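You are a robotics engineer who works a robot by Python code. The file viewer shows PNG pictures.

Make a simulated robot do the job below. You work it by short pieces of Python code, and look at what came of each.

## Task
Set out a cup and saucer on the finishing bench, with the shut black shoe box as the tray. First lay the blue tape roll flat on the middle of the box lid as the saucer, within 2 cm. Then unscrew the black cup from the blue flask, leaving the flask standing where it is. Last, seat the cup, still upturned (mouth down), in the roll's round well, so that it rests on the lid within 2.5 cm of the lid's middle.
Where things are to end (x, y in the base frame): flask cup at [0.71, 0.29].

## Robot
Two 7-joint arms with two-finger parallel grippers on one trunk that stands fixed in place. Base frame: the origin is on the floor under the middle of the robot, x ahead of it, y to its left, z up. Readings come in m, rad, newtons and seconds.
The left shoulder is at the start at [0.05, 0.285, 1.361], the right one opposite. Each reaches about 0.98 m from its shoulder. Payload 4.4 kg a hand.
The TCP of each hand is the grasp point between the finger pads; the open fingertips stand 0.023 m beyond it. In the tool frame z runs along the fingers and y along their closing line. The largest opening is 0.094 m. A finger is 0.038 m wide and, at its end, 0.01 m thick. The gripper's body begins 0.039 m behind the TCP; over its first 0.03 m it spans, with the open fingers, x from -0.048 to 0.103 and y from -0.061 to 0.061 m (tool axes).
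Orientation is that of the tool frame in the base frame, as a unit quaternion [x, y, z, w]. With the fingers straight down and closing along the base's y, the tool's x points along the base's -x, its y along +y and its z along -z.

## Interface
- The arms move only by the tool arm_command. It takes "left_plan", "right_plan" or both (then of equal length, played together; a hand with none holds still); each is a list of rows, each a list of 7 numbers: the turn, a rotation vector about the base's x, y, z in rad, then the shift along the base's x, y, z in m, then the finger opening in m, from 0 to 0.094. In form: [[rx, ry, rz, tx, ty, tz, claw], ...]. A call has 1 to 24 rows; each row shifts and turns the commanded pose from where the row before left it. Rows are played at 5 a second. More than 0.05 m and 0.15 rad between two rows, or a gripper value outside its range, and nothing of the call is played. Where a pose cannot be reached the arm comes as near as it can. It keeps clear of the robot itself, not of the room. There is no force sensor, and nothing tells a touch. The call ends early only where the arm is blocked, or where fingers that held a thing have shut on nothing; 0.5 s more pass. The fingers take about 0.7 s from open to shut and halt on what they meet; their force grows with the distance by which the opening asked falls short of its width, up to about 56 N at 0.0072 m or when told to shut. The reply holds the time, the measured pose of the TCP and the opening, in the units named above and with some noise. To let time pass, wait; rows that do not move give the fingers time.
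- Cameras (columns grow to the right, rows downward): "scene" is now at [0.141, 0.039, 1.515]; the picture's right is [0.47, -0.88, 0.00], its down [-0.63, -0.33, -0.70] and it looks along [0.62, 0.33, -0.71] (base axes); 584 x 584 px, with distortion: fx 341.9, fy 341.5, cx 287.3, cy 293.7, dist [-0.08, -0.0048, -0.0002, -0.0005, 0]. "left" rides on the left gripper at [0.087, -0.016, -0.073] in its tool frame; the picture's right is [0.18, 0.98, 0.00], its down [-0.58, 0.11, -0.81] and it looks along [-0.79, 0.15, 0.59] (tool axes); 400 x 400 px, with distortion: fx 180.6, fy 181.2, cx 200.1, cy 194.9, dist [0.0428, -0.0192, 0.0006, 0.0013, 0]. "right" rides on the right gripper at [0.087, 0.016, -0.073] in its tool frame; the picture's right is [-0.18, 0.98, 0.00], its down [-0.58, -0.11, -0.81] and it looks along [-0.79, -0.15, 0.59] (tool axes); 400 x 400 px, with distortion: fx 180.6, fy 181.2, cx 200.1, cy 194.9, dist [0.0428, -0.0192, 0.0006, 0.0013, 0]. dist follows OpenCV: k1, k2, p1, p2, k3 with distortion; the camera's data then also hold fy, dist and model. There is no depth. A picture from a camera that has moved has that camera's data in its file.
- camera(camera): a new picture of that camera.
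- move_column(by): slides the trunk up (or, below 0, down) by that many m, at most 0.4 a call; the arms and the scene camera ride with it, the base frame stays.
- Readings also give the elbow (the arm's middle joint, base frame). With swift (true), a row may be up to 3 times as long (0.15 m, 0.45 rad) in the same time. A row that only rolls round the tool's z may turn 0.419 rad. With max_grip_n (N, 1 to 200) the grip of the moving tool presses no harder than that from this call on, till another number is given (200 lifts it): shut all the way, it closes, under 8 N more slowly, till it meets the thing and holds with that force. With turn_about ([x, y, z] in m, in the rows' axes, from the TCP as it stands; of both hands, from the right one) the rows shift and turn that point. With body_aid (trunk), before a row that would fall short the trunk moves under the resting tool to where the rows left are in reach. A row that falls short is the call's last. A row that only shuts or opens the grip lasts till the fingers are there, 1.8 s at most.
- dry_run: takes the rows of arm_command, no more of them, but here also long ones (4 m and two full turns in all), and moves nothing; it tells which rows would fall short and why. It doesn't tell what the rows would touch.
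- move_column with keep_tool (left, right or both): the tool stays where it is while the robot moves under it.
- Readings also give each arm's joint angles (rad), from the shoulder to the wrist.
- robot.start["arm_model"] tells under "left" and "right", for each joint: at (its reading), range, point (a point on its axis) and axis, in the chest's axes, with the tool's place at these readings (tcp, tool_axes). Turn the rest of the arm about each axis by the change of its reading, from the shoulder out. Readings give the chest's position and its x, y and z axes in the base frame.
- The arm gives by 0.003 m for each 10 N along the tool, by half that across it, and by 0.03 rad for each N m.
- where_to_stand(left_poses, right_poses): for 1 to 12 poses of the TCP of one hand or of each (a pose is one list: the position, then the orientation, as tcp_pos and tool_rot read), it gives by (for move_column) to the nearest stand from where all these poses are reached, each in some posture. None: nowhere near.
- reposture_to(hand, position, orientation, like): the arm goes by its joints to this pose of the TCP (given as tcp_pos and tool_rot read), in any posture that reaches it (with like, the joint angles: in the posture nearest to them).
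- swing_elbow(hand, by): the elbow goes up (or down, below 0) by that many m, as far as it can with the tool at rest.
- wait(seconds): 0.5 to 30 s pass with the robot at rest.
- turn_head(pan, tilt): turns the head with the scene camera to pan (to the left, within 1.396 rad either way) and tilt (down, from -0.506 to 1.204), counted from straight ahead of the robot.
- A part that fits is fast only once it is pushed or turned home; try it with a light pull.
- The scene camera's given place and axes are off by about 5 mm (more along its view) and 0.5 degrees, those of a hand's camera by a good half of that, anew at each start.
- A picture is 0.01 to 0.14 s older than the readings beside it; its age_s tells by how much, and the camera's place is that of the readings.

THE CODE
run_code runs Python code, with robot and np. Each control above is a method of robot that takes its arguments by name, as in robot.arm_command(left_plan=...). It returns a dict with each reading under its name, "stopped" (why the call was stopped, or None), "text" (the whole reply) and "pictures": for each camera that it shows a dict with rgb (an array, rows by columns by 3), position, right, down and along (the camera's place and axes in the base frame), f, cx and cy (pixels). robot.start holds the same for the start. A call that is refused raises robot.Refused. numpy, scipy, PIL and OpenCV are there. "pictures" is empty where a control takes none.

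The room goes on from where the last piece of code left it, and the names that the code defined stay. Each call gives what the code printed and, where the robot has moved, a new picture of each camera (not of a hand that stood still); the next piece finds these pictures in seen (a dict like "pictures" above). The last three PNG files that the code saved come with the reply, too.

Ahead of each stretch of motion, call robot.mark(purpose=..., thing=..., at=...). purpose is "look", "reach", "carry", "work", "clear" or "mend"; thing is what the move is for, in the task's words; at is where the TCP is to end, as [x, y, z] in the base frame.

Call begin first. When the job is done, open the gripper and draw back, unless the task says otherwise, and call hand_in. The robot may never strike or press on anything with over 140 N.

Request:
begin()

```text
The code runs in /workdir/runs/start0.
time: 0.0
left_tcp_pos: [0.4067, 0.3085, 1.3803]
left_tool_rot: [-0.001, 1.0, -0.001, 0.001]
left_gripper_width: 0.0941
left_joint angles: [-0.276, 2.279, 0.574, 2.218, 2.239, -1.325, 0.869]
left_elbow: [0.1419, 0.5968, 1.623]
right_tcp_pos: [0.599, -0.0624, 1.2857]
right_tool_rot: [0.0, 1.0, 0.0, 0.0]
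right_gripper_width: 0.0941
right_joint angles: [1.513, 0.368, -1.286, 1.604, -1.618, 1.836, -1.92]
right_elbow: [0.4483, -0.4176, 1.3426]
trunk travel left (down, up): [-0.441, 0.123]
chest position: [0.0005, -0.0004, 1.3616]
chest axes: [[1.0, 0.0, 0.0], [0.0, 1.0, 0.0], [0.0, 0.0, 1.0]]
head pan, tilt: [0.487, 0.796]
at 0 s; pictures: scene, right, left
```

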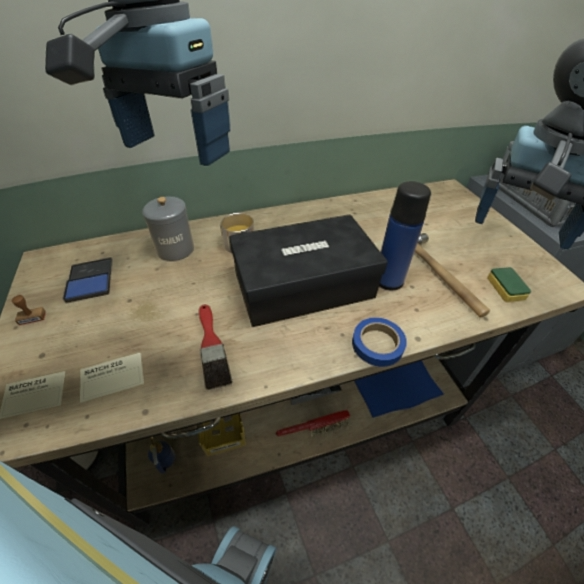

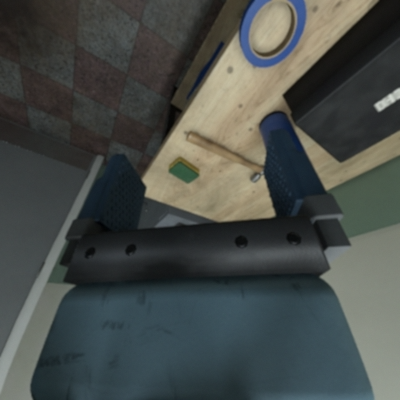

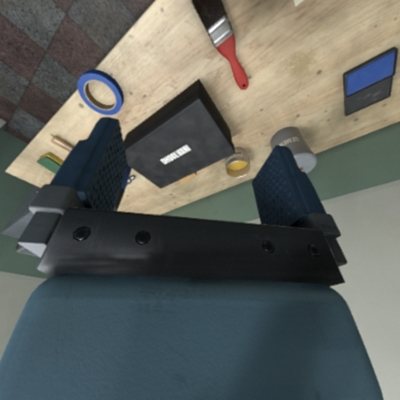

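```python
import numpy as np, cv2, json
from PIL import Image
S=robot.start
print(S.keys())
for k,v in S['pictures'].items():
    print(k,{a:(b if a!='rgb' else b.shape) for a,b in v.items()})
print(S['arm_model'])
def big(p,name,box=None,s=2):
    im=Image.fromarray(np.asarray(p['rgb']).astype(np.uint8))
    if box: im=im.crop(box)
    im=im.resize((int(im.width*s),int(im.height*s)),Image.BICUBIC); im.save(name)
big(S['pictures']['scene'],'a.png',(200,160,500,400),4)
big(S['pictures']['left'],'b.png',(30,30,280,230),4)
big(S['pictures']['right'],'c.png',(160,0,400,220),4)
```

```text
dict_keys(['stopped', 'text', 'time', 'left_tcp_pos', 'left_tool_rot', 'left_gripper_width', 'left_joint angles', 'left_elbow', 'right_tcp_pos', 'right_tool_rot', 'right_gripper_width', 'right_joint angles', 'right_elbow', 'trunk travel left (down, up)', 'chest position', 'chest axes', 'head pan, tilt', 'pictures', 'arm_model'])
scene {'position': array([0.141, 0.039, 1.515]), 'right': array([ 0.4676, -0.884 ,  0.    ]), 'down': array([-0.632 , -0.3343, -0.6992]), 'along': array([ 0.618 ,  0.3269, -0.715 ]), 'f': 341.9, 'cx': 287.3, 'cy': 293.7, 'fy': 341.5, 'dist': array([-0.08  , -0.0048, -0.0002, -0.0005,  0.    ]), 'model': 'radial', 'age_s': 0.052, 'rgb': (584, 584, 3)}
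right {'position': array([ 0.5128, -0.0453,  1.3593]), 'right': array([1.827e-01, 9.832e-01, 3.000e-04]), 'down': array([ 0.582 , -0.1084,  0.8059]), 'along': array([ 0.7924, -0.1471, -0.5921]), 'f': 180.6, 'cx': 200.1, 'cy': 194.9, 'fy': 181.2, 'dist': array([ 0.0428, -0.0192,  0.0006,  0.0013,  0.    ]), 'model': 'radial', 'age_s': 0.021, 'rgb': (400, 400, 3)}
left {'position': array([0.3209, 0.2927, 1.4534]), 'right': array([-0.1857,  0.9826, -0.0016]), 'down': array([0.5807, 0.111 , 0.8065]), 'along': array([ 0.7926,  0.1488, -0.5912]), 'f': 180.6, 'cx': 200.1, 'cy': 194.9, 'fy': 181.2, 'dist': array([ 0.0428, -0.0192,  0.0006,  0.0013,  0.    ]), 'model': 'radial', 'age_s': 0.041, 'rgb': (400, 400, 3)}
{'left': {'at': [-0.27611, 2.27923, 0.57491, 2.21779, 2.23856, -1.3247, 0.86935], 'range': [[-1.15192, 2.96706], [-0.40143, 2.56563], [-2.56563, 2.56563], [0.03491, 2.51327], [-2.86234, 2.86234], [-2.00713, 2.00713], [-3.00197, 3.00197]], 'point': [[0.05, 0.2094, 0.0], [0.05, 0.285, 0.0], [0.0723, 0.3807, 0.0789], [0.1429, 0.5969, 0.2663], [0.2371, 0.51, 0.2472], [0.4077, 0.3087, 0.1812], [0.4077, 0.3087, 0.1262]], 'axis': [[0.0, -1.0, 0.0], [0.9621, 0.0, -0.2726], [-0.1774, -0.7594, -0.626], [0.3495, 0.5461, -0.7614], [-0.6272, 0.7401, 0.2429], [-0.763, -0.6464, -0.0005], [-0.0009, 0.0002, 1.0]], 'slides': [False, False, False, False, False, False, False], 'tcp': [0.4078, 0.3087, 0.0192], 'tool_axes': [[-1.0, -0.0014, -0.0009], [-0.0014, 1.0, -0.0002], [0.0009, -0.0002, -1.0]]}, 'right': {'at': [1.5132, 0.36861, -1.28648, 1.60361, -1.6174, 1.83556, -1.92056], 'range': [[-1.15192, 2.96706], [-0.40143, 2.56563], [-2.56563, 2.56563], [0.03491, 2.51327], [-2.86234, 2.86234], [-2.00713, 2.00713], [-3.00197, 3.00197]], 'point': [[0.05, -0.2094, 0.0], [0.05, -0.285, 0.0], [0.1673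, -0.3304, -0.0068], [0.4484, -0.4185, -0.0173], [0.5096, -0.309, 0.0153], [0.5995, -0.0624, 0.0865], [0.5995, -0.0624, 0.0315]], 'axis': [[0.0, -1.0, 0.0], [-0.0575, 0.0, -0.9983], [0.9313, -0.3604, -0.0536], [-0.0457, -0.2616, 0.9641], [0.3308, 0.9067, 0.2617], [-0.9394, 0.3427, 0.0001], [-0.0001, 0.0, -1.0]], 'slides': [False, False, False, False, False, False, False], 'tcp': [0.5995, -0.0624, -0.0755], 'tool_axes': [[-1.0, 0.0, 0.0001], [0.0, 1.0, 0.0], [-0.0001, 0.0, -1.0]]}}
at 0 s; pictures: a.png, b.png, c.png
```

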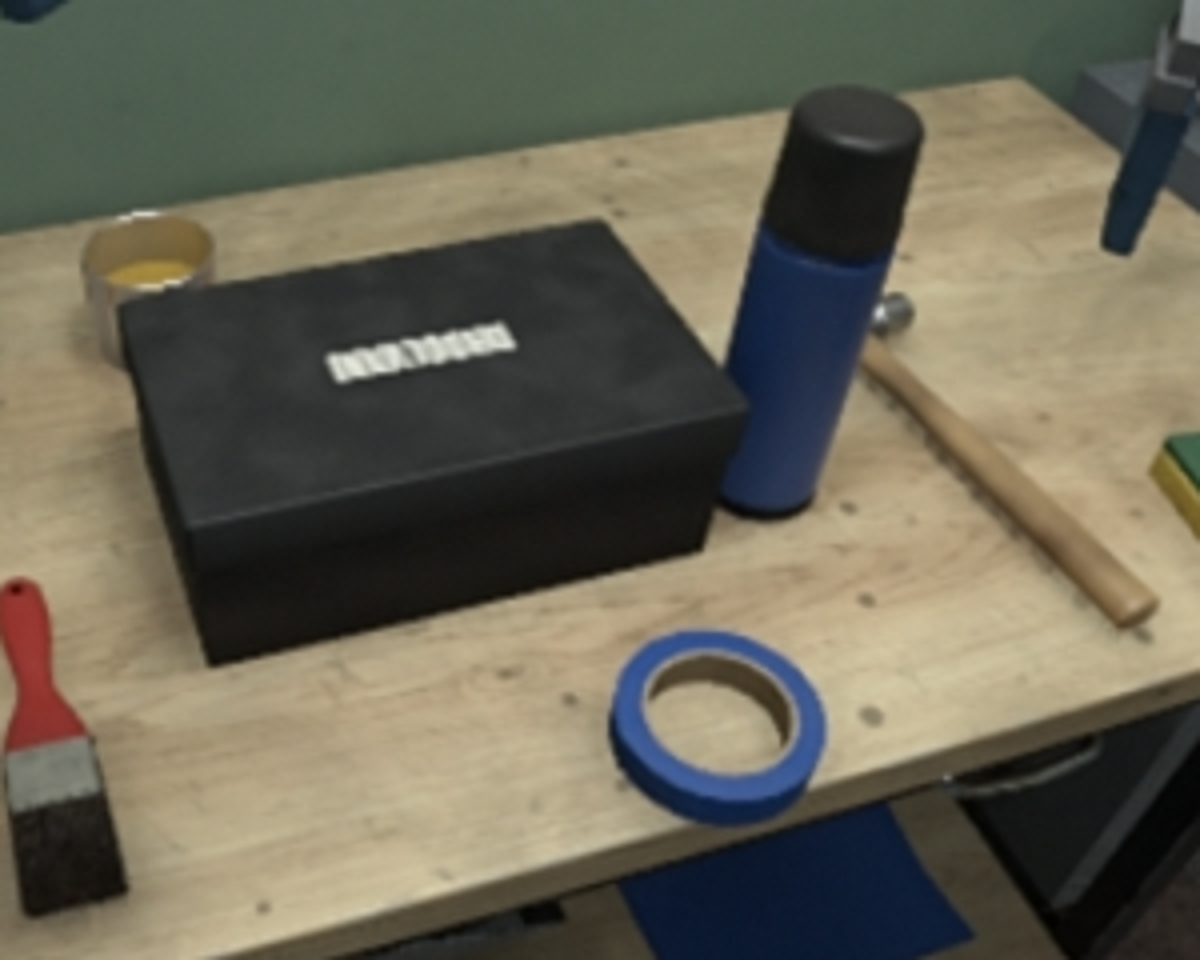

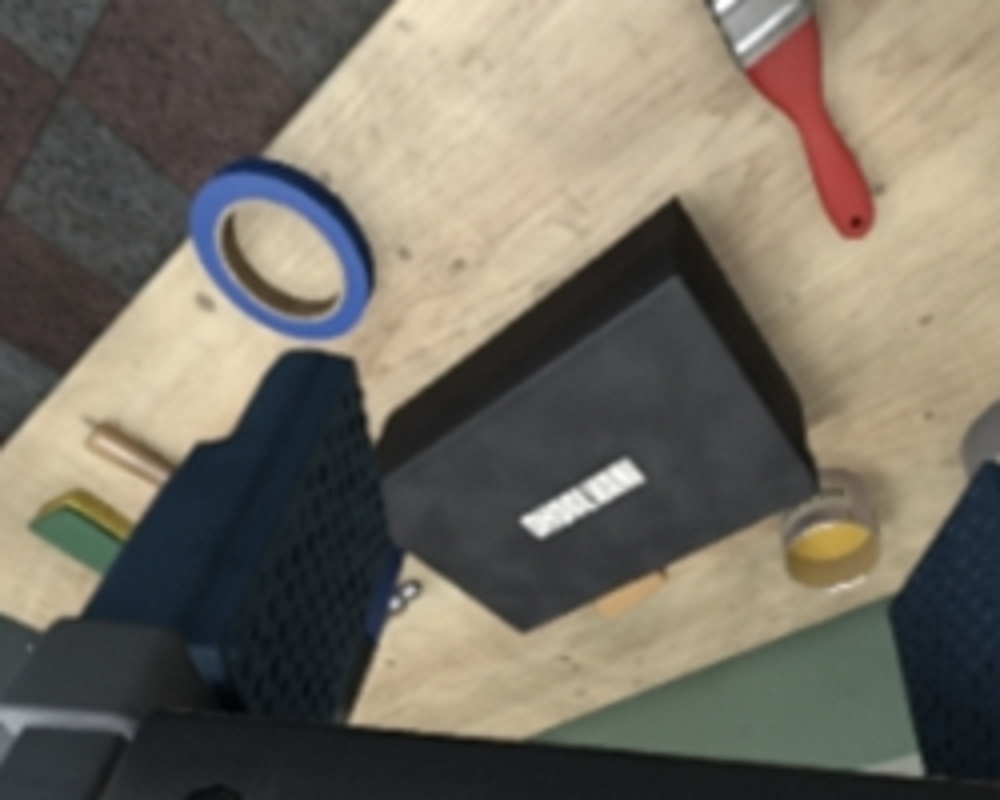

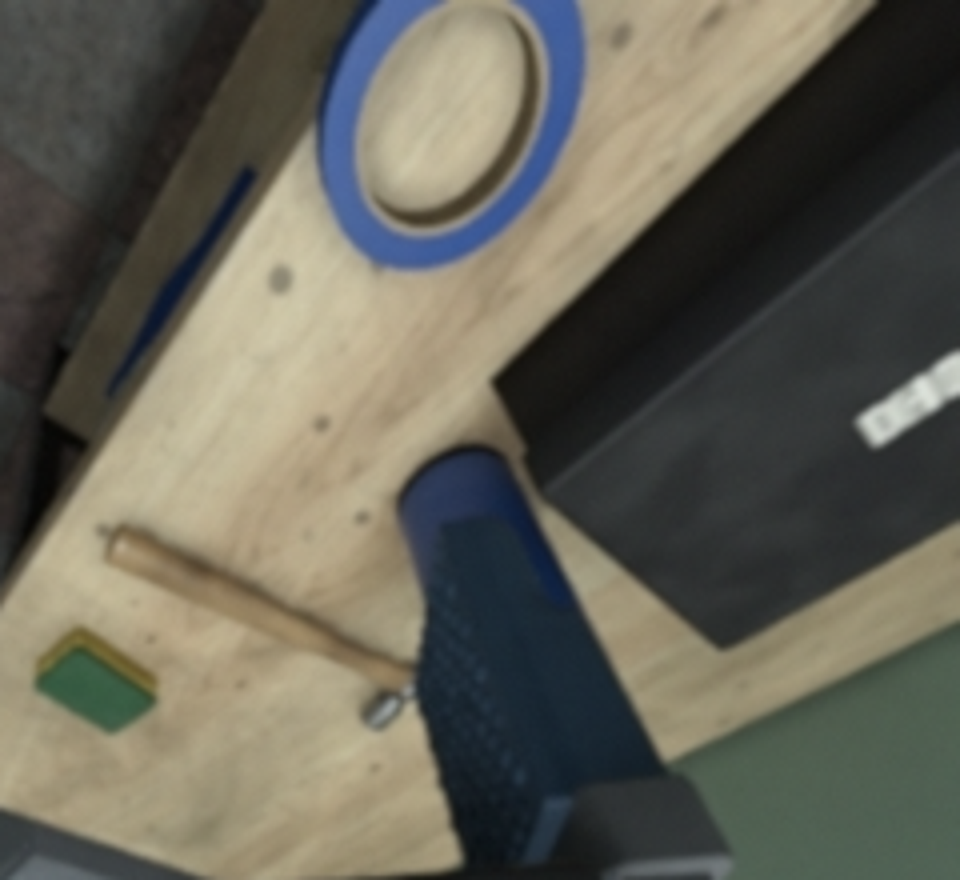

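```python
from scipy.spatial.transform import Rotation as Ro
from scipy.optimize import least_squares
def K(p): return np.array([[p['f'],0,p['cx']],[0,p['fy'],p['cy']],[0,0,1.]])
def Rm(p):
    R=np.array([p['right'],p['down'],p['along']],float).T
    u,_,v=np.linalg.svd(R); return u@v
def ray(p,uv):
    n=cv2.undistortPointsIter(np.array([[uv]],float),K(p),np.array(p['dist'],float),None,None,(3,100,1e-9))[0,0]
    d=Rm(p)@np.array([n[0],n[1],1]); return np.array(p['position'],float),d/np.linalg.norm(d)
def proj(p,X):
    X=np.atleast_2d(X).astype(float); c=(X-p['position'])@Rm(p)
    return cv2.projectPoints(c,np.zeros(3),np.zeros(3),K(p),np.array(p['dist'],float))[0][:,0]
def onz(p,uv,z):
    o,d=ray(p,uv); return o+d*(z-o[2])/d[2]
def tri(obs):
    A=np.zeros((3,3));b=np.zeros(3)
    for p,uv in obs:
        o,d=ray(p,uv);M=np.eye(3)-np.outer(d,d);A+=M;b+=M@o
    X=np.linalg.solve(A,b)
    return X,[np.round(proj(p,X)[0]-uv,1) for p,uv in obs]
np.set_printoptions(precision=4,suppress=True)
P0=S['pictures']; sc,le,ri=P0['scene'],P0['left'],P0['right']
def cv(x0,y0,s): return lambda u,v: np.array([x0+(u+.5)/s-.5,y0+(v+.5)/s-.5])
a=cv(200,160,4);b=cv(30,30,4);c=cv(160,0,4)
pts={
'lid near-left':[(sc,a(190,527)),(le,b(677,276))],
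'lid near-right':[(sc,a(747,406)),(ri,c(545,493)),(le,b(381,478))],
'lid far-right':[(sc,a(603,219)),(le,b(524,632)),(ri,c(724,650))],
'lid far-left':[(sc,a(121,303)),(le,b(819,489))],
'box bot near-left':[(sc,a(210,666)),(le,b(677,196))],
'box bot near-right':[(sc,a(702,548)),(ri,c(493,382)),(le,b(391,413))],
'knot1':[(sc,a(872,715)),(le,b(205,302)),(ri,c(280,279))],
'knot2':[(sc,a(570,699)),(le,b(404,253)),(ri,c(620,37))],
'knot3':[(sc,a(867,600)),(ri,c(322,424))],
'knot4':[(sc,a(849,508)),(ri,c(362,517))],
}
T={}
for k,o in pts.items():
    T[k],e=tri(o);print(k,T[k],e)
```

```text
lid near-left [0.5177 0.3264 1.0436] [array([ 0.1, -0.1]), array([ 0. , -0.1])]
lid near-right [0.7688 0.119  0.9959] [array([-2.8,  6.4]), array([ 1.3, -3.5]), array([-1.5,  6.8])]
lid far-right [0.8941 0.2459 1.0204] [array([1.7, 3.1]), array([0.5, 1.7]), array([ 2.3, -0.4])]
lid far-left [0.635  0.4475 1.0594] [array([-0.5,  0.4]), array([-0.4,  0.4])]
box bot near-left [0.5218 0.3268 0.9322] [array([ 0.2, -0.2]), array([ 0.2, -0.2])]
box bot near-right [0.7562 0.1144 0.9041] [array([1.4, 2.4]), array([ 1.6, -2. ]), array([0.5, 2.4])]
knot1 [ 0.678  -0.0096  0.9056] [array([1.5, 1.4]), array([0.9, 1.9]), array([ 0.9, -2.1])]
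knot2 [0.6136 0.1436 0.9014] [array([2.4, 1.7]), array([1.3, 2.2]), array([ 2.4, -3.4])]
knot3 [0.7704 0.0141 0.8993] [array([0.9, 0.9]), array([1.2, 0.3])]
knot4 [0.8446 0.0427 0.8991] [array([1. , 1.2]), array([1.3, 0.5])]
at 0 s; pictures: none, as the robot has not moved
```

```python
def avg(cam,n=6):
    ps=[robot.camera(camera=cam)['pictures'][cam] for _ in range(n)]
    p=dict(ps[-1]); p['rgb']=np.mean([q['rgb'].astype(float) for q in ps],0)
    for k in ['position','right','down','along']: p[k]=np.mean([q[k] for q in ps],0)
    return p
sc,le,ri=avg('scene'),avg('left'),avg('right')
for p in (sc,le,ri): print(p['position'],p['along'],p['right'])
def ortho(p,z,x0=0.25,x1=1.25,y0=-0.35,y1=0.85,res=0.0015):
    xs=np.arange(x1,x0,-res);ys=np.arange(y1,y0,-res)
    X,Y=np.meshgrid(xs,ys,indexing='ij')
    Pw=np.stack([X.ravel(),Y.ravel(),np.full(X.size,z)],1)
    cc=(Pw-p['position'])@Rm(p)
    uv=proj(p,Pw).astype(np.float32)
    bad=(cc[:,2]<0.02)|(np.hypot(cc[:,0],cc[:,1])/np.maximum(cc[:,2],1e-3)>1.7)
    uv[bad]=-10
    uv=uv.reshape(X.shape+(2,))
    return cv2.remap(p['rgb'].astype(np.float32),uv[...,0],uv[...,1],cv2.INTER_CUBIC).clip(0,255).astype(np.uint8)
for p,n in ((sc,'a'),(le,'b'),(ri,'c')): Image.fromarray(ortho(p,0.90)).save(n+'.png')
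```

```text
[0.141 0.039 1.515] [ 0.618   0.3269 -0.715 ] [ 0.4676 -0.884   0.    ]
[0.3209 0.2927 1.4534] [ 0.7926  0.1488 -0.5912] [-0.1857  0.9826 -0.0016]
[ 0.5128 -0.0453  1.3593] [ 0.7924 -0.1471 -0.5921] [0.1827 0.9832 0.0003]
at 0 s; pictures: a.png, b.png, c.png
```

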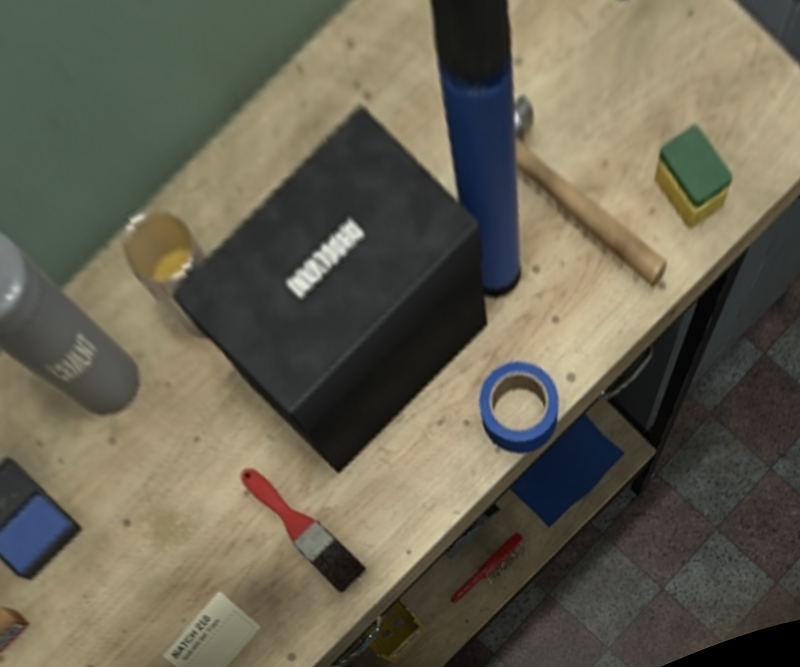

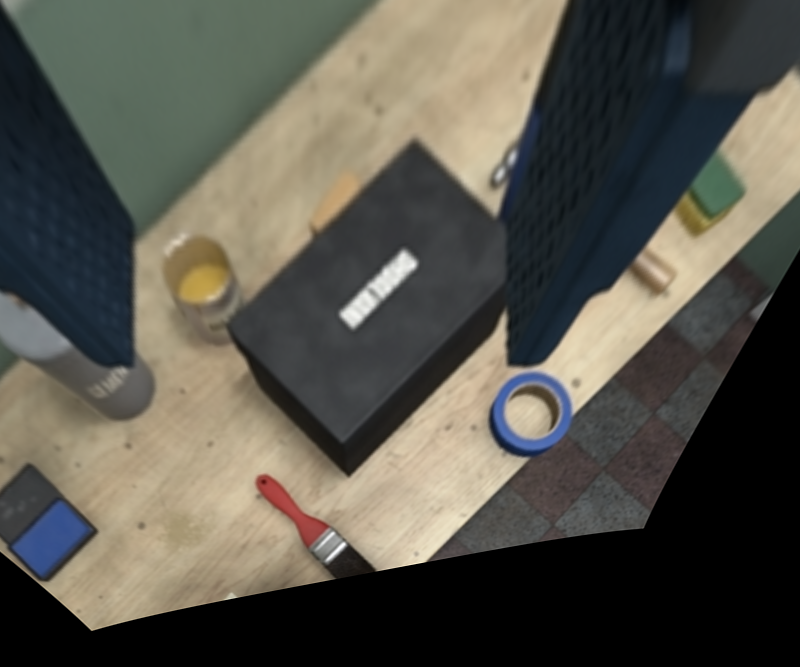

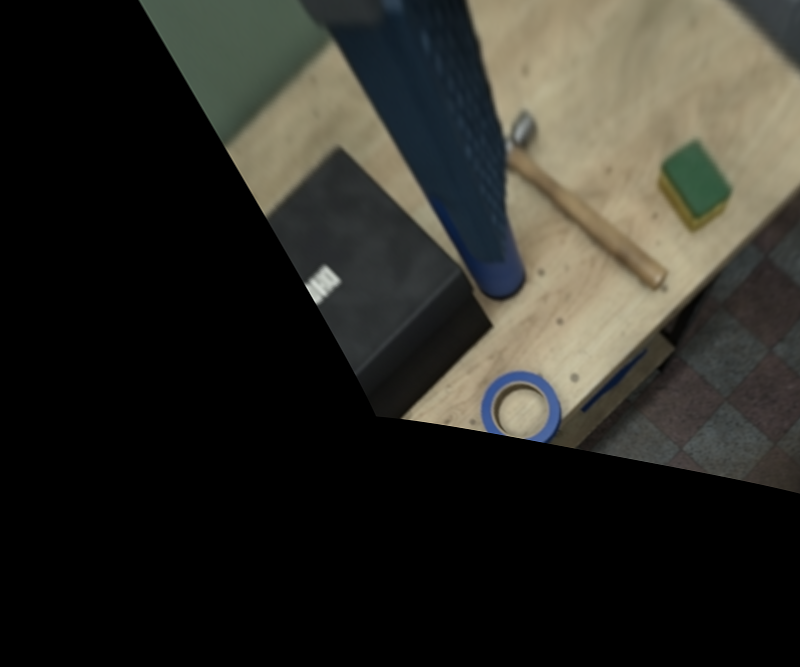

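```python
from scipy import ndimage as ni
def o2w(u,v,z=0.9): return np.array([1.25-v*0.0015,0.85-u*0.0015,z])
def knot(p,uv,r=3):
    g=p['rgb'].mean(2); d=ni.gaussian_filter(g,3)-ni.gaussian_filter(g,0.9)
    u,v=int(round(uv[0])),int(round(uv[1]))
    w=d[v-r:v+r+1,u-r:u+r+1]; j,i=np.unravel_index(w.argmax(),w.shape); u,v=u-r+i,v-r+j
    du=0.5*(d[v,u-1]-d[v,u+1])/(d[v,u-1]-2*d[v,u]+d[v,u+1]); dv=0.5*(d[v-1,u]-d[v+1,u])/(d[v-1,u]-2*d[v,u]+d[v+1,u])
    return np.array([u+du,v+dv]),d[v,u]
cams={'scene':sc,'left':le,'right':ri}
kn=[{'scene':(570,378),'left':(576,383),'right':(574,378)},
{'scene':(466,415),'left':(476,423),'right':(473,422)},
{'scene':(555,319),'right':(560,322)},
{'scene':(535,269),'right':(541,272)},
{'scene':(131,518),'left':(141,525)},
{'scene':(196,437),'left':(211,445)},
{'scene':(180,384),'left':(196,392)},
{'scene':(350,44),'left':(361,60)},
{'scene':(366,95),'left':(379,110)},
{'scene':(661,283),'left':(666,293),'right':(664,288)},
{'scene':(605,163),'right':(608,170)},
{'scene':(445,420),'left':(455,427),'right':(449,424)},
]
KN=[]
for k in kn:
    o=[]
    for cn,uv in k.items():
        px=proj(cams[cn],o2w(*uv))[0]; q,s_=knot(cams[cn],px,2)
        print(cn,px.round(1),q.round(1),round(s_,1),end=' | '); o.append((cn,cams[cn],q))
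    print(); KN.append(o)
big(sc,'a.png',(220,200,400,340),6)
big(le,'b.png',(110,70,250,200),7)
big(ri,'c.png',(270,60,400,180),8)
```

```text
scene [416.9 338.9] [417.7 338.7] 35.0 | left [ 80.6 105. ] [ 80.5 105.4] 31.9 | right [229.8  69. ] [229.7  69.8] 28.0 | 
scene [343.6 331. ] [341.8 346.4] 12.8 | left [129.4  94.9] [130.6  93. ] 21.3 | right [314.2   8.3] [315.    8.4] 20.2 | 
scene [416.1 309.6] [416.3 309.7] 29.1 | right [239.7 105.1] [239.9 105.5] 23.3 | 
scene [411.3 286.5] [411.9 286.6] 25.4 | right [250.  129.1] [250. 129.] 20.1 | 
scene [133.  299.5] [124.8 299.9] 16.2 | left [318.7  72. ] [318.6  71.6] 29.5 | 
scene [193.6 282.4] [193.  283.1] 17.1 | left [260.7 108.9] [260.9 109.6] 16.8 | 
scene [204.9 262.2] [206.  261.9] 2.8 | left [256.3 132.1] [255.9 133.3] 3.5 | 
scene [354.8 200.4] [354.8 200.2] 13.5 | left [174.8 202.7] [174.7 202.3] 2.2 | 
scene [353.9 212.7] [354.8 212.8] 9.3 | left [170.6 194.2] [170.6 194.3] 9.7 | 
scene [485.1 317.5] [482.5 315. ] 34.1 | left [ 51.8 135. ] [ 56.  136.3] 30.9 | right [185.2 132.4] [197.6 133.4] 22.5 | 
scene [460.7 263.9] [460.4 263.9] 14.4 | right [219.8 170.7] [219.7 170.6] 10.2 | 
scene [329.6 328.2] [340.6 327.8] 15.3 | left [140.4  95. ] [139.   96.5] 9.1 | Traceback (most recent call last):
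  File "code4", line 28, in <module>
    px=proj(cams[cn],o2w(*uv))[0]; q,s_=knot(cams[cn],px,2)
                                        ~~~~^^^^^^^^^^^^^^^
  File "code4", line 7, in knot
    w=d[v-r:v+r+1,u-r:u+r+1]; j,i=np.unravel_index(w.argmax(),w.shape); u,v=u-r+i,v-r+j
                                                   ~~~~~~~~^^
ValueError: attempt to get argmax of an empty sequence
at 0 s; pictures: none, as the robot has not moved
```

```python
KN=[
[('scene',sc,(417.7,338.7)),('left',le,(80.5,105.4)),('right',ri,(229.7,69.8))],
[('scene',sc,knot(sc,a(570,699),1)[0]),('left',le,(130.6,93.0)),('right',ri,(315,8.4))],
[('scene',sc,(416.3,309.7)),('right',ri,(239.9,105.5))],
[('scene',sc,(411.9,286.6)),('right',ri,(250,129))],
[('scene',sc,knot(sc,(124.8,299.9),2)[0]),('left',le,(318.6,71.6))],
[('scene',sc,(193,283.1)),('left',le,(260.9,109.6))],
[('scene',sc,(354.8,212.8)),('left',le,(170.6,194.3))],
[('scene',sc,(460.4,263.9)),('right',ri,(219.7,170.6))],
]
print(knot(sc,(132,299),4),knot(sc,(124.8,299.9),2),knot(sc,a(570,699),1))
big(sc,'a.png',(220,200,400,340),6)
big(le,'b.png',(110,70,250,200),7)
big(ri,'c.png',(270,60,400,180),8)
```

```text
(array([129.2649, 300.231 ]), np.float64(27.742918627611147)) (array([196.4656, 300.57  ]), np.float64(12.404922093757762)) (array([342.0807, 334.5537]), np.float64(25.524934269800184))
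at 0 s; pictures: a.png, b.png, c.png
```

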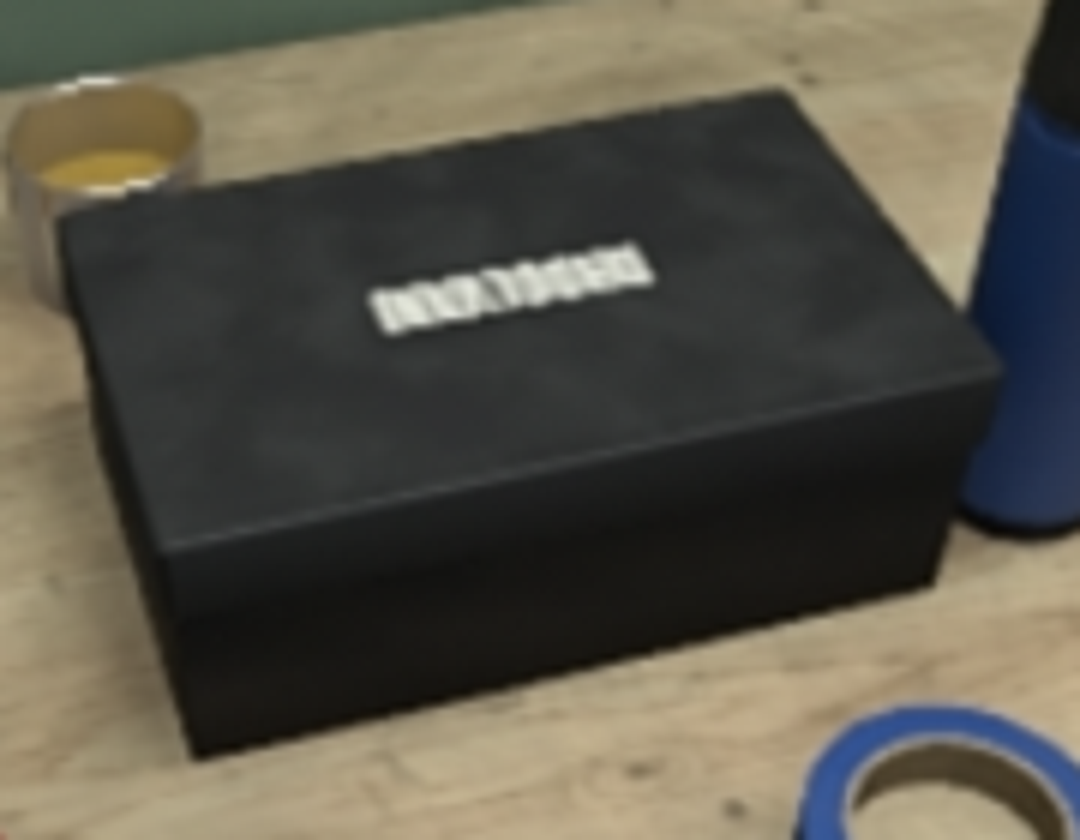

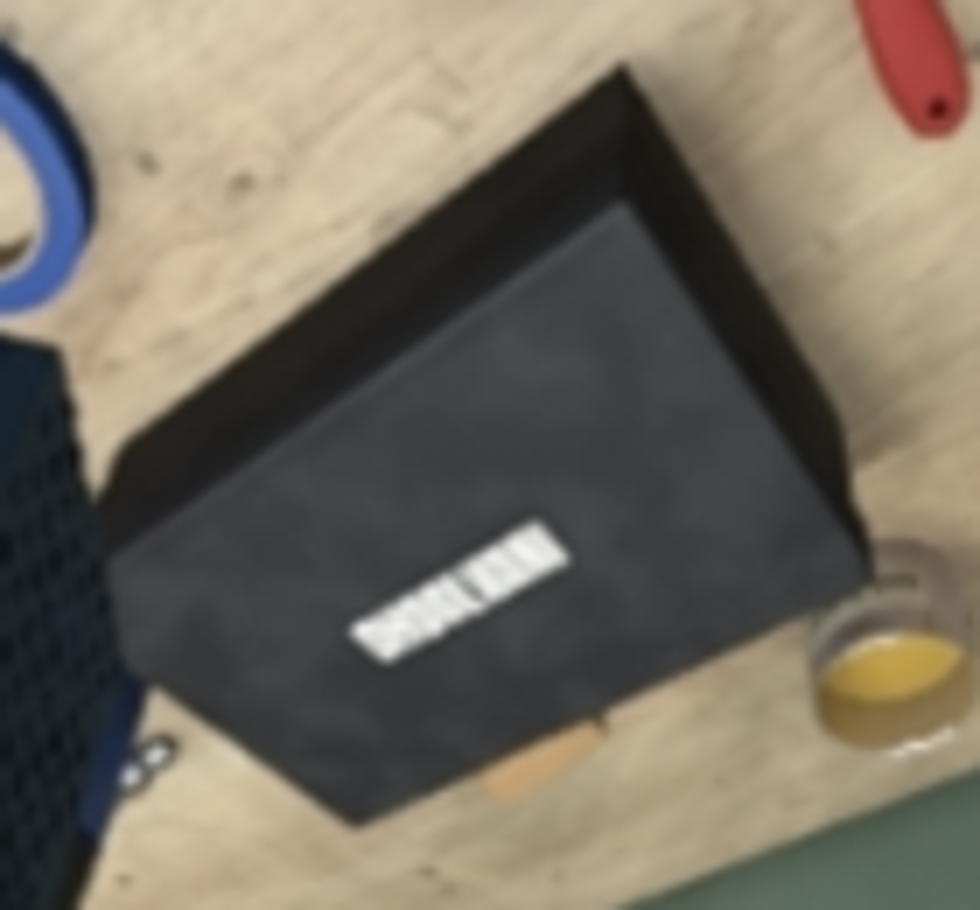

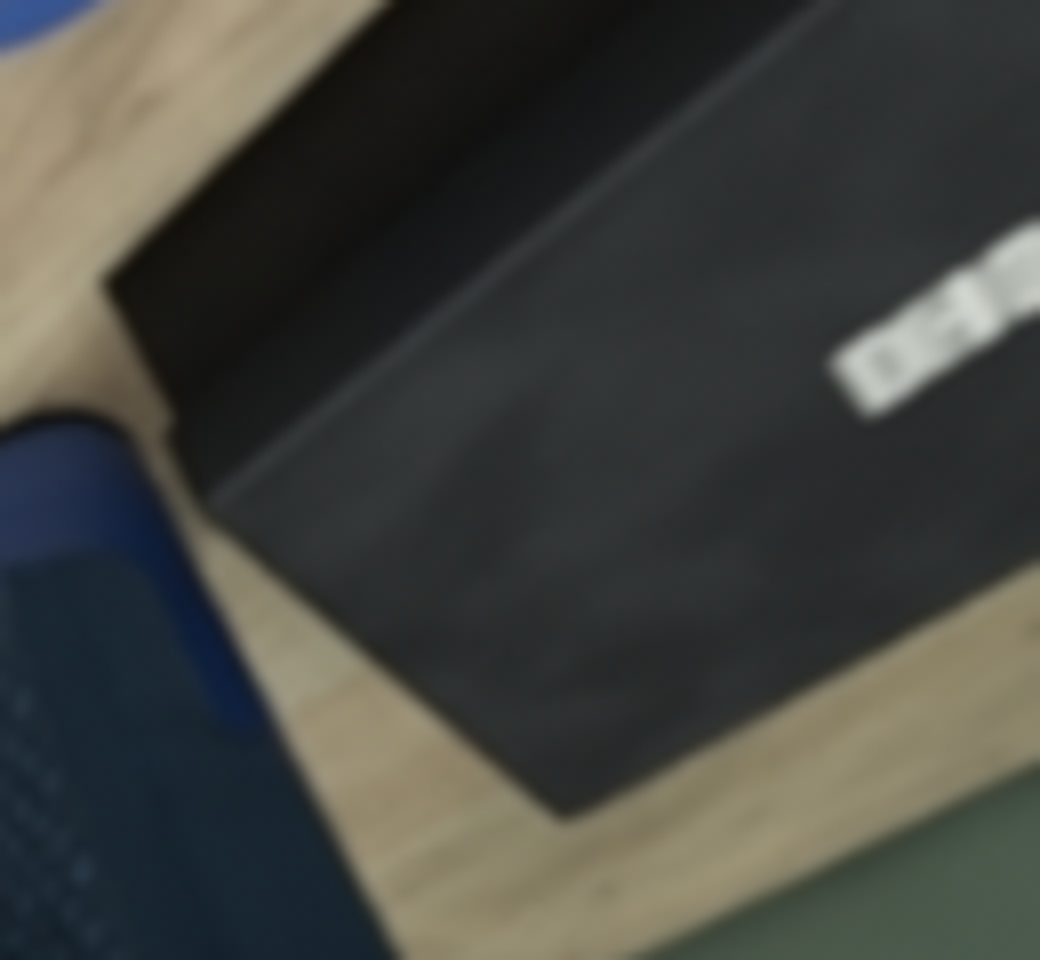

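```python
KN[4][0]=('scene',sc,(129.3,300.2))
a2=cv(220,200,6);b2=cv(110,70,7);c2=cv(270,60,8)
# lid corners: (su,sv) u along length to right, v toward far
LID=[((-1,-1),[('scene',sc,a2(165,553)),('left',le,b2(624,200))]),
((1,-1),[('scene',sc,a2(1004,368)),('right',ri,c2(203,508))]),
((1,1),[('scene',sc,a2(785,87)),('left',le,b2(357,830)),('right',ri,c2(566,826))]),
((-1,1),[('scene',sc,a2(59,215)),('left',le,b2(873,579))])]
KN+= [[('scene',sc,a2(193,760)),('left',le,b2(624,61))],[('scene',sc,a2(934,584)),('left',le,b2(122,444)),('right',ri,c2(102,284))]]
LAB=[[('scene',sc,a2(384,335)),('left',le,b2(539,519))],[('scene',sc,a2(367,292)),('left',le,b2(570,558))],
[('scene',sc,a2(655,282)),('left',le,b2(348,631)),('right',ri,c2(828,367))],[('scene',sc,a2(636,243)),('left',le,b2(386,664)),('right',ri,c2(871,421))]]
names=['scene','left','right']
def corr(p,e):
    R=Rm(p); q=dict(p); q['position']=np.array(p['position'])+R@e[3:]; R2=R@Ro.from_rotvec(e[:3]).as_matrix()
    q['right'],q['down'],q['along']=R2.T; return q
sig={'scene':np.array([.007,.007,.007,.004,.004,.007]),'left':np.array([.004]*3+[.0025,.0025,.004]),'right':np.array([.004]*3+[.0025,.0025,.004])}
def lidpt(B,s): 
    cx,cy,z,L,W,th=B; u=np.array([np.cos(th),np.sin(th)]);v=np.array([-u[1],u[0]])
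    return np.r_[np.array([cx,cy])+s[0]*L/2*u+s[1]*W/2*v,z]
def unpack(x):
    E={n:x[6*i:6*i+6] for i,n in enumerate(names)}; return E,x[18],x[19:25],x[25:25+2*len(KN)].reshape(-1,2),x[25+2*len(KN):].reshape(-1,2)
def res(x):
    E,zt,B,kp,lp=unpack(x); r=[]
    for n in names: r+=list(E[n]/sig[n])
    for o,k in zip(KN,kp):
        for n,p,uv in o: r+=list((proj(corr(p,E[n]),np.r_[k,zt])[0]-uv)/0.35)
    for o,k in zip(LAB,lp):
        for n,p,uv in o: r+=list((proj(corr(p,E[n]),np.r_[k,B[2]])[0]-uv)/0.5)
    for s_,o in LID:
        for n,p,uv in o: r+=list((proj(corr(p,E[n]),lidpt(B,s_))[0]-uv)/0.4)
    return np.array(r)
x0=np.r_[np.zeros(18),0.9,[0.71,0.29,1.01,0.31,0.19,-0.78],np.ravel([onz(o[0][1],o[0][2],0.9)[:2] for o in KN]),np.ravel([onz(o[0][1],o[0][2],1.01)[:2] for o in LAB])]
f=least_squares(res,x0,x_scale=0.01,loss='soft_l1')
E,zt,B,kp,lp=unpack(f.x); sd=np.sqrt(np.diag(np.linalg.inv(f.jac.T@f.jac)))
print(E,zt,B,sd[18:25]); print(np.round(f.fun,1))
```

```text
{'scene': array([-0.0085,  0.004 ,  0.0006,  0.0037,  0.0013,  0.0082]), 'left': array([-0.0009,  0.0017,  0.0024,  0.0015,  0.0025,  0.0013]), 'right': array([ 0.001 ,  0.0006, -0.0031, -0.001 , -0.0014, -0.0041])} 0.897274436634392 [ 0.7147  0.288   1.0169  0.3167  0.1958 -0.7865] [0.0083 0.0062 0.0035 0.0066 0.0044 0.0029 0.0043]
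[-1.2  0.6  0.1  0.9  0.3  1.2 -0.2  0.4  0.6  0.6  1.   0.3  0.2  0.2
 -0.8 -0.4 -0.5 -1.  -0.1 -0.7  0.4 -0.4 -0.7 -0.2  0.2 -0.2 -0.2 -0.6
  0.3  0.2  0.   0.   0.  -0.   0.1 -0.   0.1 -0.1 -0.1  0.  -0.1  0.
  0.5 -0.4  0.4 -0.5  0.1 -0.2  0.1 -0.4 -0.1  0.2 -0.1  0.3  0.3  0.9
  0.6  0.5 -0.4  0.5 -0.9  2.   0.2 -0.1 -0.1 -0.1 -0.2 -0.1  0.2  0.5
  0.4  0.4  0.8 -0.7  0.5 -0.2  0.  -0.4 -0.8 -0.   0.2 -0.5 -0.6  0.1
 -0.3 -0.9 -0.6  0.9  0.9  1.  -0.2  0.1 -0.4  0.1 -1.   0.1  0.8 -0.2
 -0.4  0.2  0.3 -0.1]
at 0 s; pictures: none, as the robot has not moved
```

```python
big(sc,'a.png',(340,305,420,375),12)
big(sc,'b.png',(360,170,450,300),8)
big(ri,'c.png',(230,0,320,80),10)
```

```text
at 0 s; pictures: a.png, b.png, c.png
```

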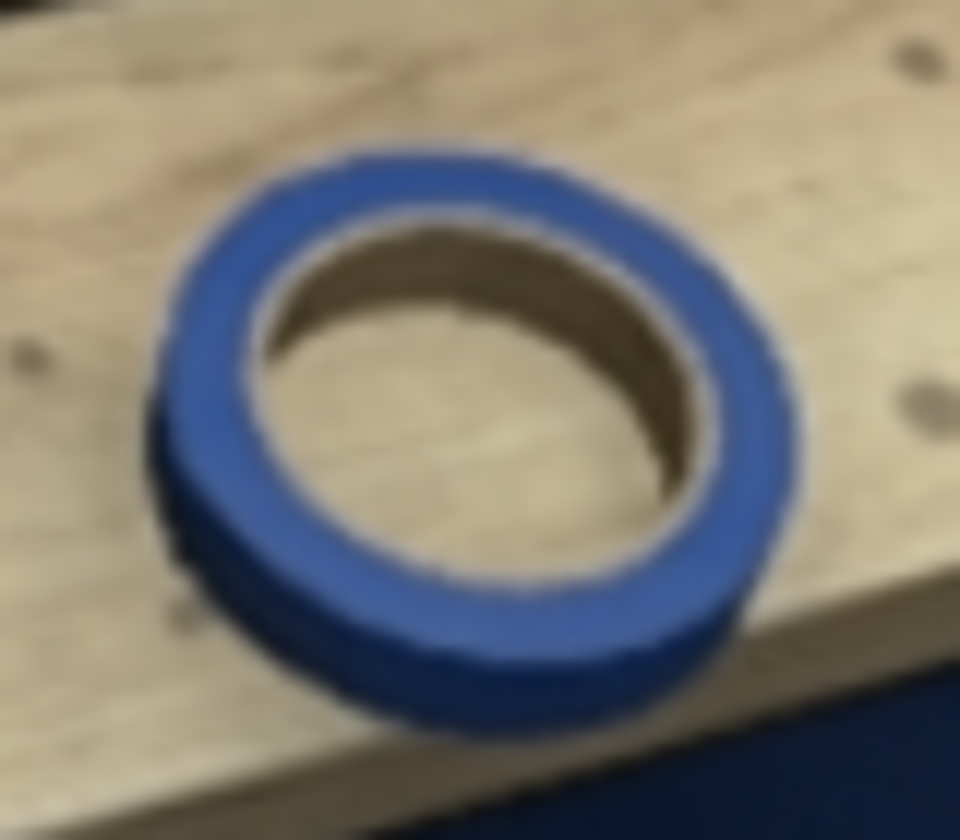

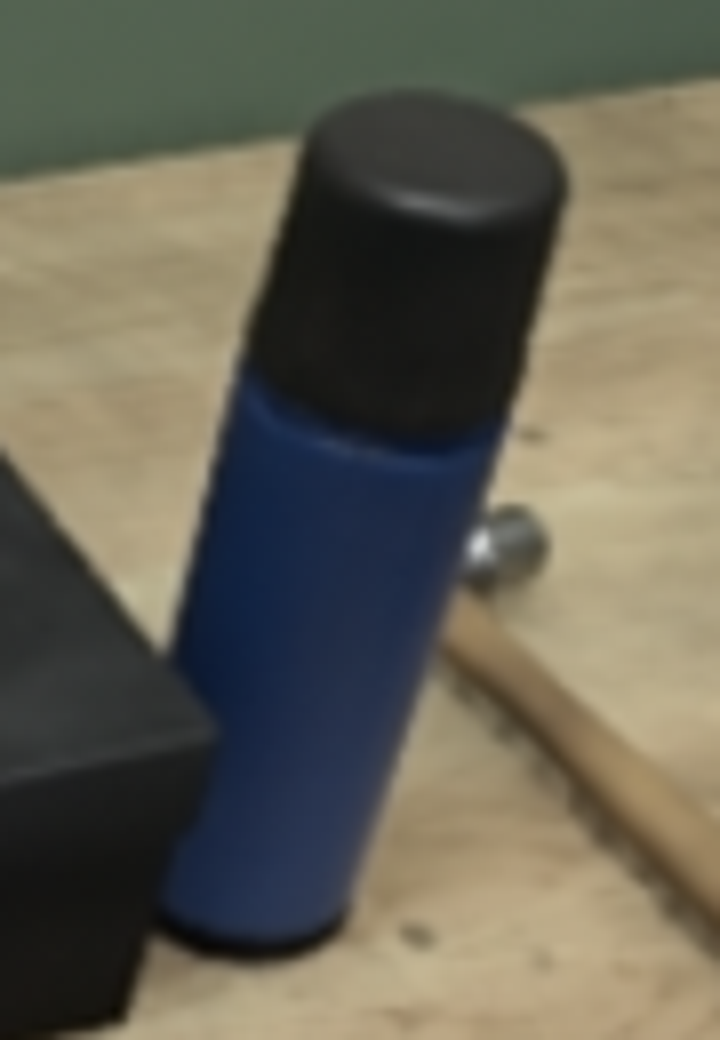

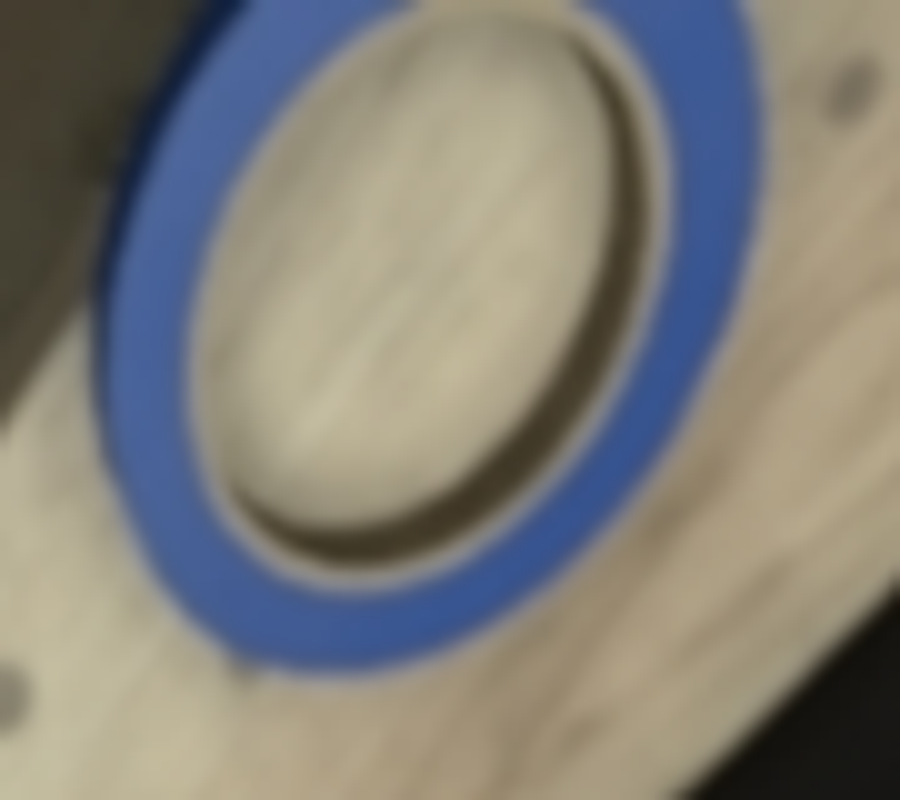

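```python
scC,leC,riC=corr(sc,E['scene']),corr(le,E['left']),corr(ri,E['right'])
def circ(p,pts,z):
    W=np.array([onz(p,q,z)[:2] for q in pts])
    f=least_squares(lambda x:np.linalg.norm(W-x[:2],axis=1)-x[2],np.r_[W.mean(0),0.04]); return f.x,np.abs(f.fun).max().round(4)
a3=cv(340,305,12);c3=cv(230,0,10);b3=cv(360,170,8)
outS=[a3(*q) for q in [(420,147),(600,188),(740,285),(803,440),(750,580),(540,660),(350,618),(220,520),(165,390),(200,250),(300,172)]]
inS=[a3(*q) for q in [(440,225),(560,250),(660,325),(698,420),(670,510),(520,577),(380,540),(265,370),(320,262)]]
botS=[a3(*q) for q in [(520,742),(350,700),(220,608),(160,500),(650,708),(735,630)]]
inbotS=[a3(*q) for q in [(300,338),(420,303),(540,330),(630,400),(660,480)]]
outR=[c3(*q) for q in [(765,150),(735,320),(640,490),(480,635),(330,678),(190,620),(112,450),(115,260),(175,100)]]
inR=[c3(*q) for q in [(648,200),(610,360),(500,505),(350,570),(240,505),(610,70)]]
for z in (0.915,0.92,0.925): print(z,circ(scC,outS,z),circ(scC,inS,z),circ(riC,outR,z),circ(riC,inR,z))
print(circ(scC,botS,zt),circ(scC,inbotS,zt))
fb=[b3(*q) for q in [(160,928),(200,952),(250,961),(300,954),(335,935),(350,908)]]
print('flask base',circ(scC,fb,zt),circ(riC,[c(*q) for q in [(398,500),(412,475),(440,452),(475,443),(500,450)]],zt))
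def overlay(p,circles,name,box,s):
    im=Image.fromarray(p['rgb'].clip(0,255).astype(np.uint8)).crop(box); im=np.array(im.resize((im.width*s,im.height*s),Image.BICUBIC))
    t=np.linspace(0,2*np.pi,60)
    for x,y,z,r in circles:
        uv=proj(p,np.c_[x+r*np.cos(t),y+r*np.sin(t),np.full(60,z)]); uv=(uv-box[:2]+.5)*s-.5
        for q in uv: cv2.circle(im,(int(q[0]),int(q[1])),1,(255,40,40),-1)
    Image.fromarray(im).save(name)
# silhouette rays -> horizontal tangent lines
for q in [(245,360),(205,520),(172,650),(305,145),(270,270),(505,420),(440,630),(355,890),(568,200),(540,300)]:
    o,d=ray(scC,b3(*q)); print(q,np.arctan2(d[1],d[0]).round(4),(o+d*0.70/np.hypot(*d[:2])))
```

```text
0.915 (array([0.6301, 0.0645, 0.0574]), np.float64(0.0008)) (array([0.6296, 0.0644, 0.0391]), np.float64(0.0004)) (array([0.6257, 0.0661, 0.0578]), np.float64(0.0008)) (array([0.6258, 0.0653, 0.0388]), np.float64(0.0005))
0.92 (array([0.6261, 0.0643, 0.0569]), np.float64(0.0008)) (array([0.6255, 0.0642, 0.0388]), np.float64(0.0004)) (array([0.6244, 0.0648, 0.0571]), np.float64(0.0008)) (array([0.6245, 0.0641, 0.0384]), np.float64(0.0005))
0.925 (array([0.622 , 0.0641, 0.0565]), np.float64(0.0008)) (array([0.6215, 0.064 , 0.0384]), np.float64(0.0004)) (array([0.6231, 0.0635, 0.0565]), np.float64(0.0008)) (array([0.6232, 0.0628, 0.0379]), np.float64(0.0005))
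(array([0.624 , 0.0633, 0.0554]), np.float64(0.0007)) (array([0.6264, 0.0646, 0.0377]), np.float64(0.0005))
flask base (array([0.8366, 0.0991, 0.0371]), np.float64(0.0007)) (array([0.8353, 0.1018, 0.0387]), np.float64(0.0004))
(245, 360) 0.1422 [0.8399 0.1371 1.0815]
(205, 520) 0.1424 [0.8399 0.1373 1.0256]
(172, 650) 0.1427 [0.8399 0.1375 0.976 ]
(305, 145) 0.1393 [0.8402 0.1352 1.1494]
(270, 270) 0.141 [0.84   0.1364 1.1109]
(505, 420) 0.0378 [0.8465 0.0644 1.0815]
(440, 630) 0.0362 [0.8465 0.0633 1.0076]
(355, 890) 0.0352 [0.8466 0.0626 0.9008]
(568, 200) 0.0406 [0.8464 0.0664 1.1497]
(540, 300) 0.0392 [0.8465 0.0654 1.1197]
at 0 s; pictures: none, as the robot has not moved
```

```python
FX,FY=0.836,0.100
overlay(scC,[(FX,FY,zt,0.0365),(FX,FY,1.078,0.0365),(FX,FY,1.085,0.0355),(FX,FY,1.15,0.034),(FX,FY,1.156,0.029)],'a.png',(360,170,450,300),8)
def Rdown(yaw): # yaw 0: tool x along -x
    return Ro.from_euler('z',yaw)*Ro.from_quat([0,1,0,0])
for z in (1.13,1.2):
  for yaw in (-1.5,0,1.5):
    r=robot.where_to_stand(left_poses=[[FX,FY,z]+list(Rdown(yaw).as_quat())]); print(z,yaw,r['text'])
r=robot.where_to_stand(right_poses=[[FX,FY,1.13]+list(Rdown(0).as_quat())]); print(r['text'])
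```

```text
1.13 -1.5 by: None
1.13 0 by: None
1.13 1.5 by: None
1.2 -1.5 by: None
1.2 0 by: None
1.2 1.5 by: None
by: None
at 0 s; pictures: scene, a.png
```

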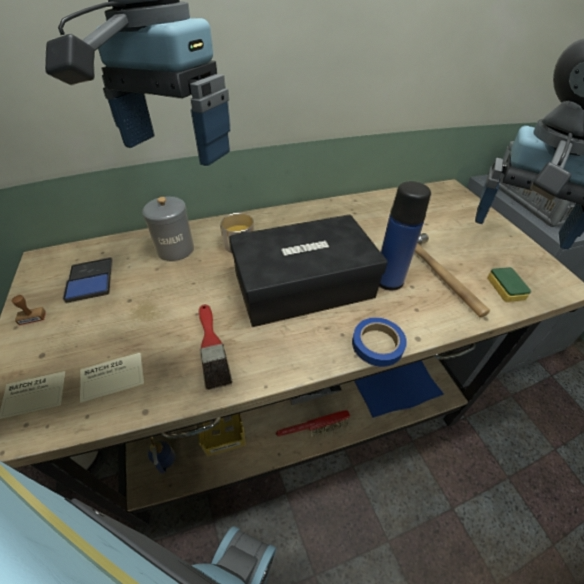

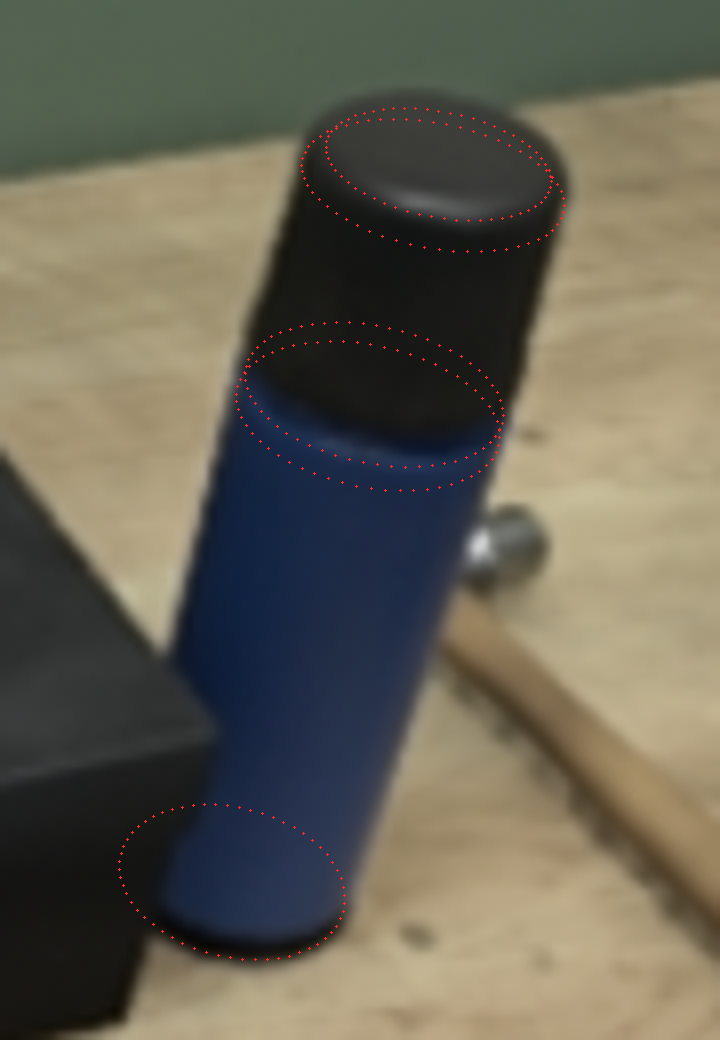

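```python
AM=S['arm_model']
def fk(h,q,cz,full=False):
    m=AM[h]; R=np.eye(3); t=np.zeros(3); pts=[]
    for i in range(7):
        p=np.array(m['point'][i]); ax=np.array(m['axis'][i]); ax=ax/np.linalg.norm(ax)
        pts.append(R@p+t+[0,0,cz])
        Ri=cv2.Rodrigues(ax*(q[i]-m['at'][i]))[0]
        t=R@(p-Ri@p)+t; R=R@Ri
    P=R@np.array(m['tcp'])+t+[0,0,cz]; RT=R@np.array(m['tool_axes']).T
    return (P,RT,np.array(pts)) if full else (P,RT)
for q4 in (0.035,0.1,0.2,0.3,0.4,0.5,0.6):
    q=np.array(AM['left']['at']);q[3]=q4
    P,RT,pts=fk('left',q,0,True); print(q4,np.linalg.norm(pts[5]-pts[1]))
def state():
    return robot.camera(camera='scene')
st=state()
def row_to(st,h,pos,R,w):
    R0=Ro.from_quat(st[h+'_tool_rot']); return list((R*R0.inv()).as_rotvec())+list(np.array(pos)-st[h+'_tcp_pos'])+[w]
for z in (1.2,1.14):
    r=robot.dry_run(left_plan=[row_to(st,'left',[FX,FY,z],Rdown(0),0.094)]); print(r['text'])
```

```text
0.035 0.8206324786145545
0.1 0.8210332741431097
0.2 0.8199577896226267
0.3 0.8168340589754503
0.4 0.8116699039904968
0.5 0.8044782561372348
0.6 0.7952771249216467
Traceback (most recent call last):
  File "code10", line 21, in <module>
    r=robot.dry_run(left_plan=[row_to(st,'left',[FX,FY,z],Rdown(0),0.094)]); print(r['text'])
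                               ~~~~~~^^^^^^^^^^^^^^^^^^^^^^^^^^^^^^^^^^^^
  File "code10", line 19, in row_to
    R0=Ro.from_quat(st[h+'_tool_rot']); return list((R*R0.inv()).as_rotvec())+list(np.array(pos)-st[h+'_tcp_pos'])+[w]
                    ~~^^^^^^^^^^^^^^^
KeyError: 'left_tool_rot'
at 0 s; pictures: none, as the robot has not moved
```

```python
st=S
for z in (1.2,1.14):
    r=robot.dry_run(left_plan=[row_to(st,'left',[FX,FY,z],Rdown(0),0.094)]); print(r['text'])
print(r.keys())
d=np.array([FX-.05,FY-.285]);d/=np.linalg.norm(d)
for D in (0.80,0.79,0.78,0.77,0.76):
    p=np.array([.05,.285])+d*D
    r=robot.where_to_stand(left_poses=[[p[0],p[1],1.14]+list(Rdown(0).as_quat())]); print(D,r['text'])
    r=robot.dry_run(left_plan=[row_to(st,'left',[p[0],p[1],1.2],Rdown(0),0.094)]); print(r['text'])
```

```text
left hand would fall short: row 1 (row 1: joint 1, 2 at its end (1 is at the shoulder); short by 0.236 m and 0.0 rad; another posture of the arm reaches the last pose; with body_aid the robot looks for a place from which the rows are in reach)
left hand would fall short: row 1 (row 1: joint 1, 2 at its end (1 is at the shoulder); short by 0.253 m and 0.0 rad; another posture of the arm reaches the last pose; with body_aid the robot looks for a place from which the rows are in reach)
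dict_keys(['stopped', 'text', 'left hand would fall short', 'pictures'])
0.8 by: None
left hand would fall short: row 1 (row 1: joint 1, 2 at its end (1 is at the shoulder); short by 0.229 m and 0.0 rad; another posture of the arm reaches the last pose; with body_aid the robot looks for a place from which the rows are in reach)
0.79 by: None
left hand would fall short: row 1 (row 1: joint 1, 2 at its end (1 is at the shoulder); short by 0.22 m and 0.0 rad; another posture of the arm reaches the last pose; with body_aid the robot looks for a place from which the rows are in reach)
0.78 by: None
left hand would fall short: row 1 (row 1: joint 1, 2 at its end (1 is at the shoulder); short by 0.212 m and 0.0 rad; another posture of the arm reaches the last pose; with body_aid the robot looks for a place from which the rows are in reach)
0.77 by: 0.0
left hand would fall short: row 1 (row 1: joint 1, 2 at its end (1 is at the shoulder); short by 0.203 m and 0.0 rad; another posture of the arm reaches the last pose; with body_aid the robot looks for a place from which the rows are in reach)
0.76 by: 0.0
left hand would fall short: row 1 (row 1: joint 1, 2 at its end (1 is at the shoulder); short by 0.194 m and 0.0 rad; another posture of the arm reaches the last pose; with body_aid the robot looks for a place from which the rows are in reach)
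at 0 s; pictures: scene
```

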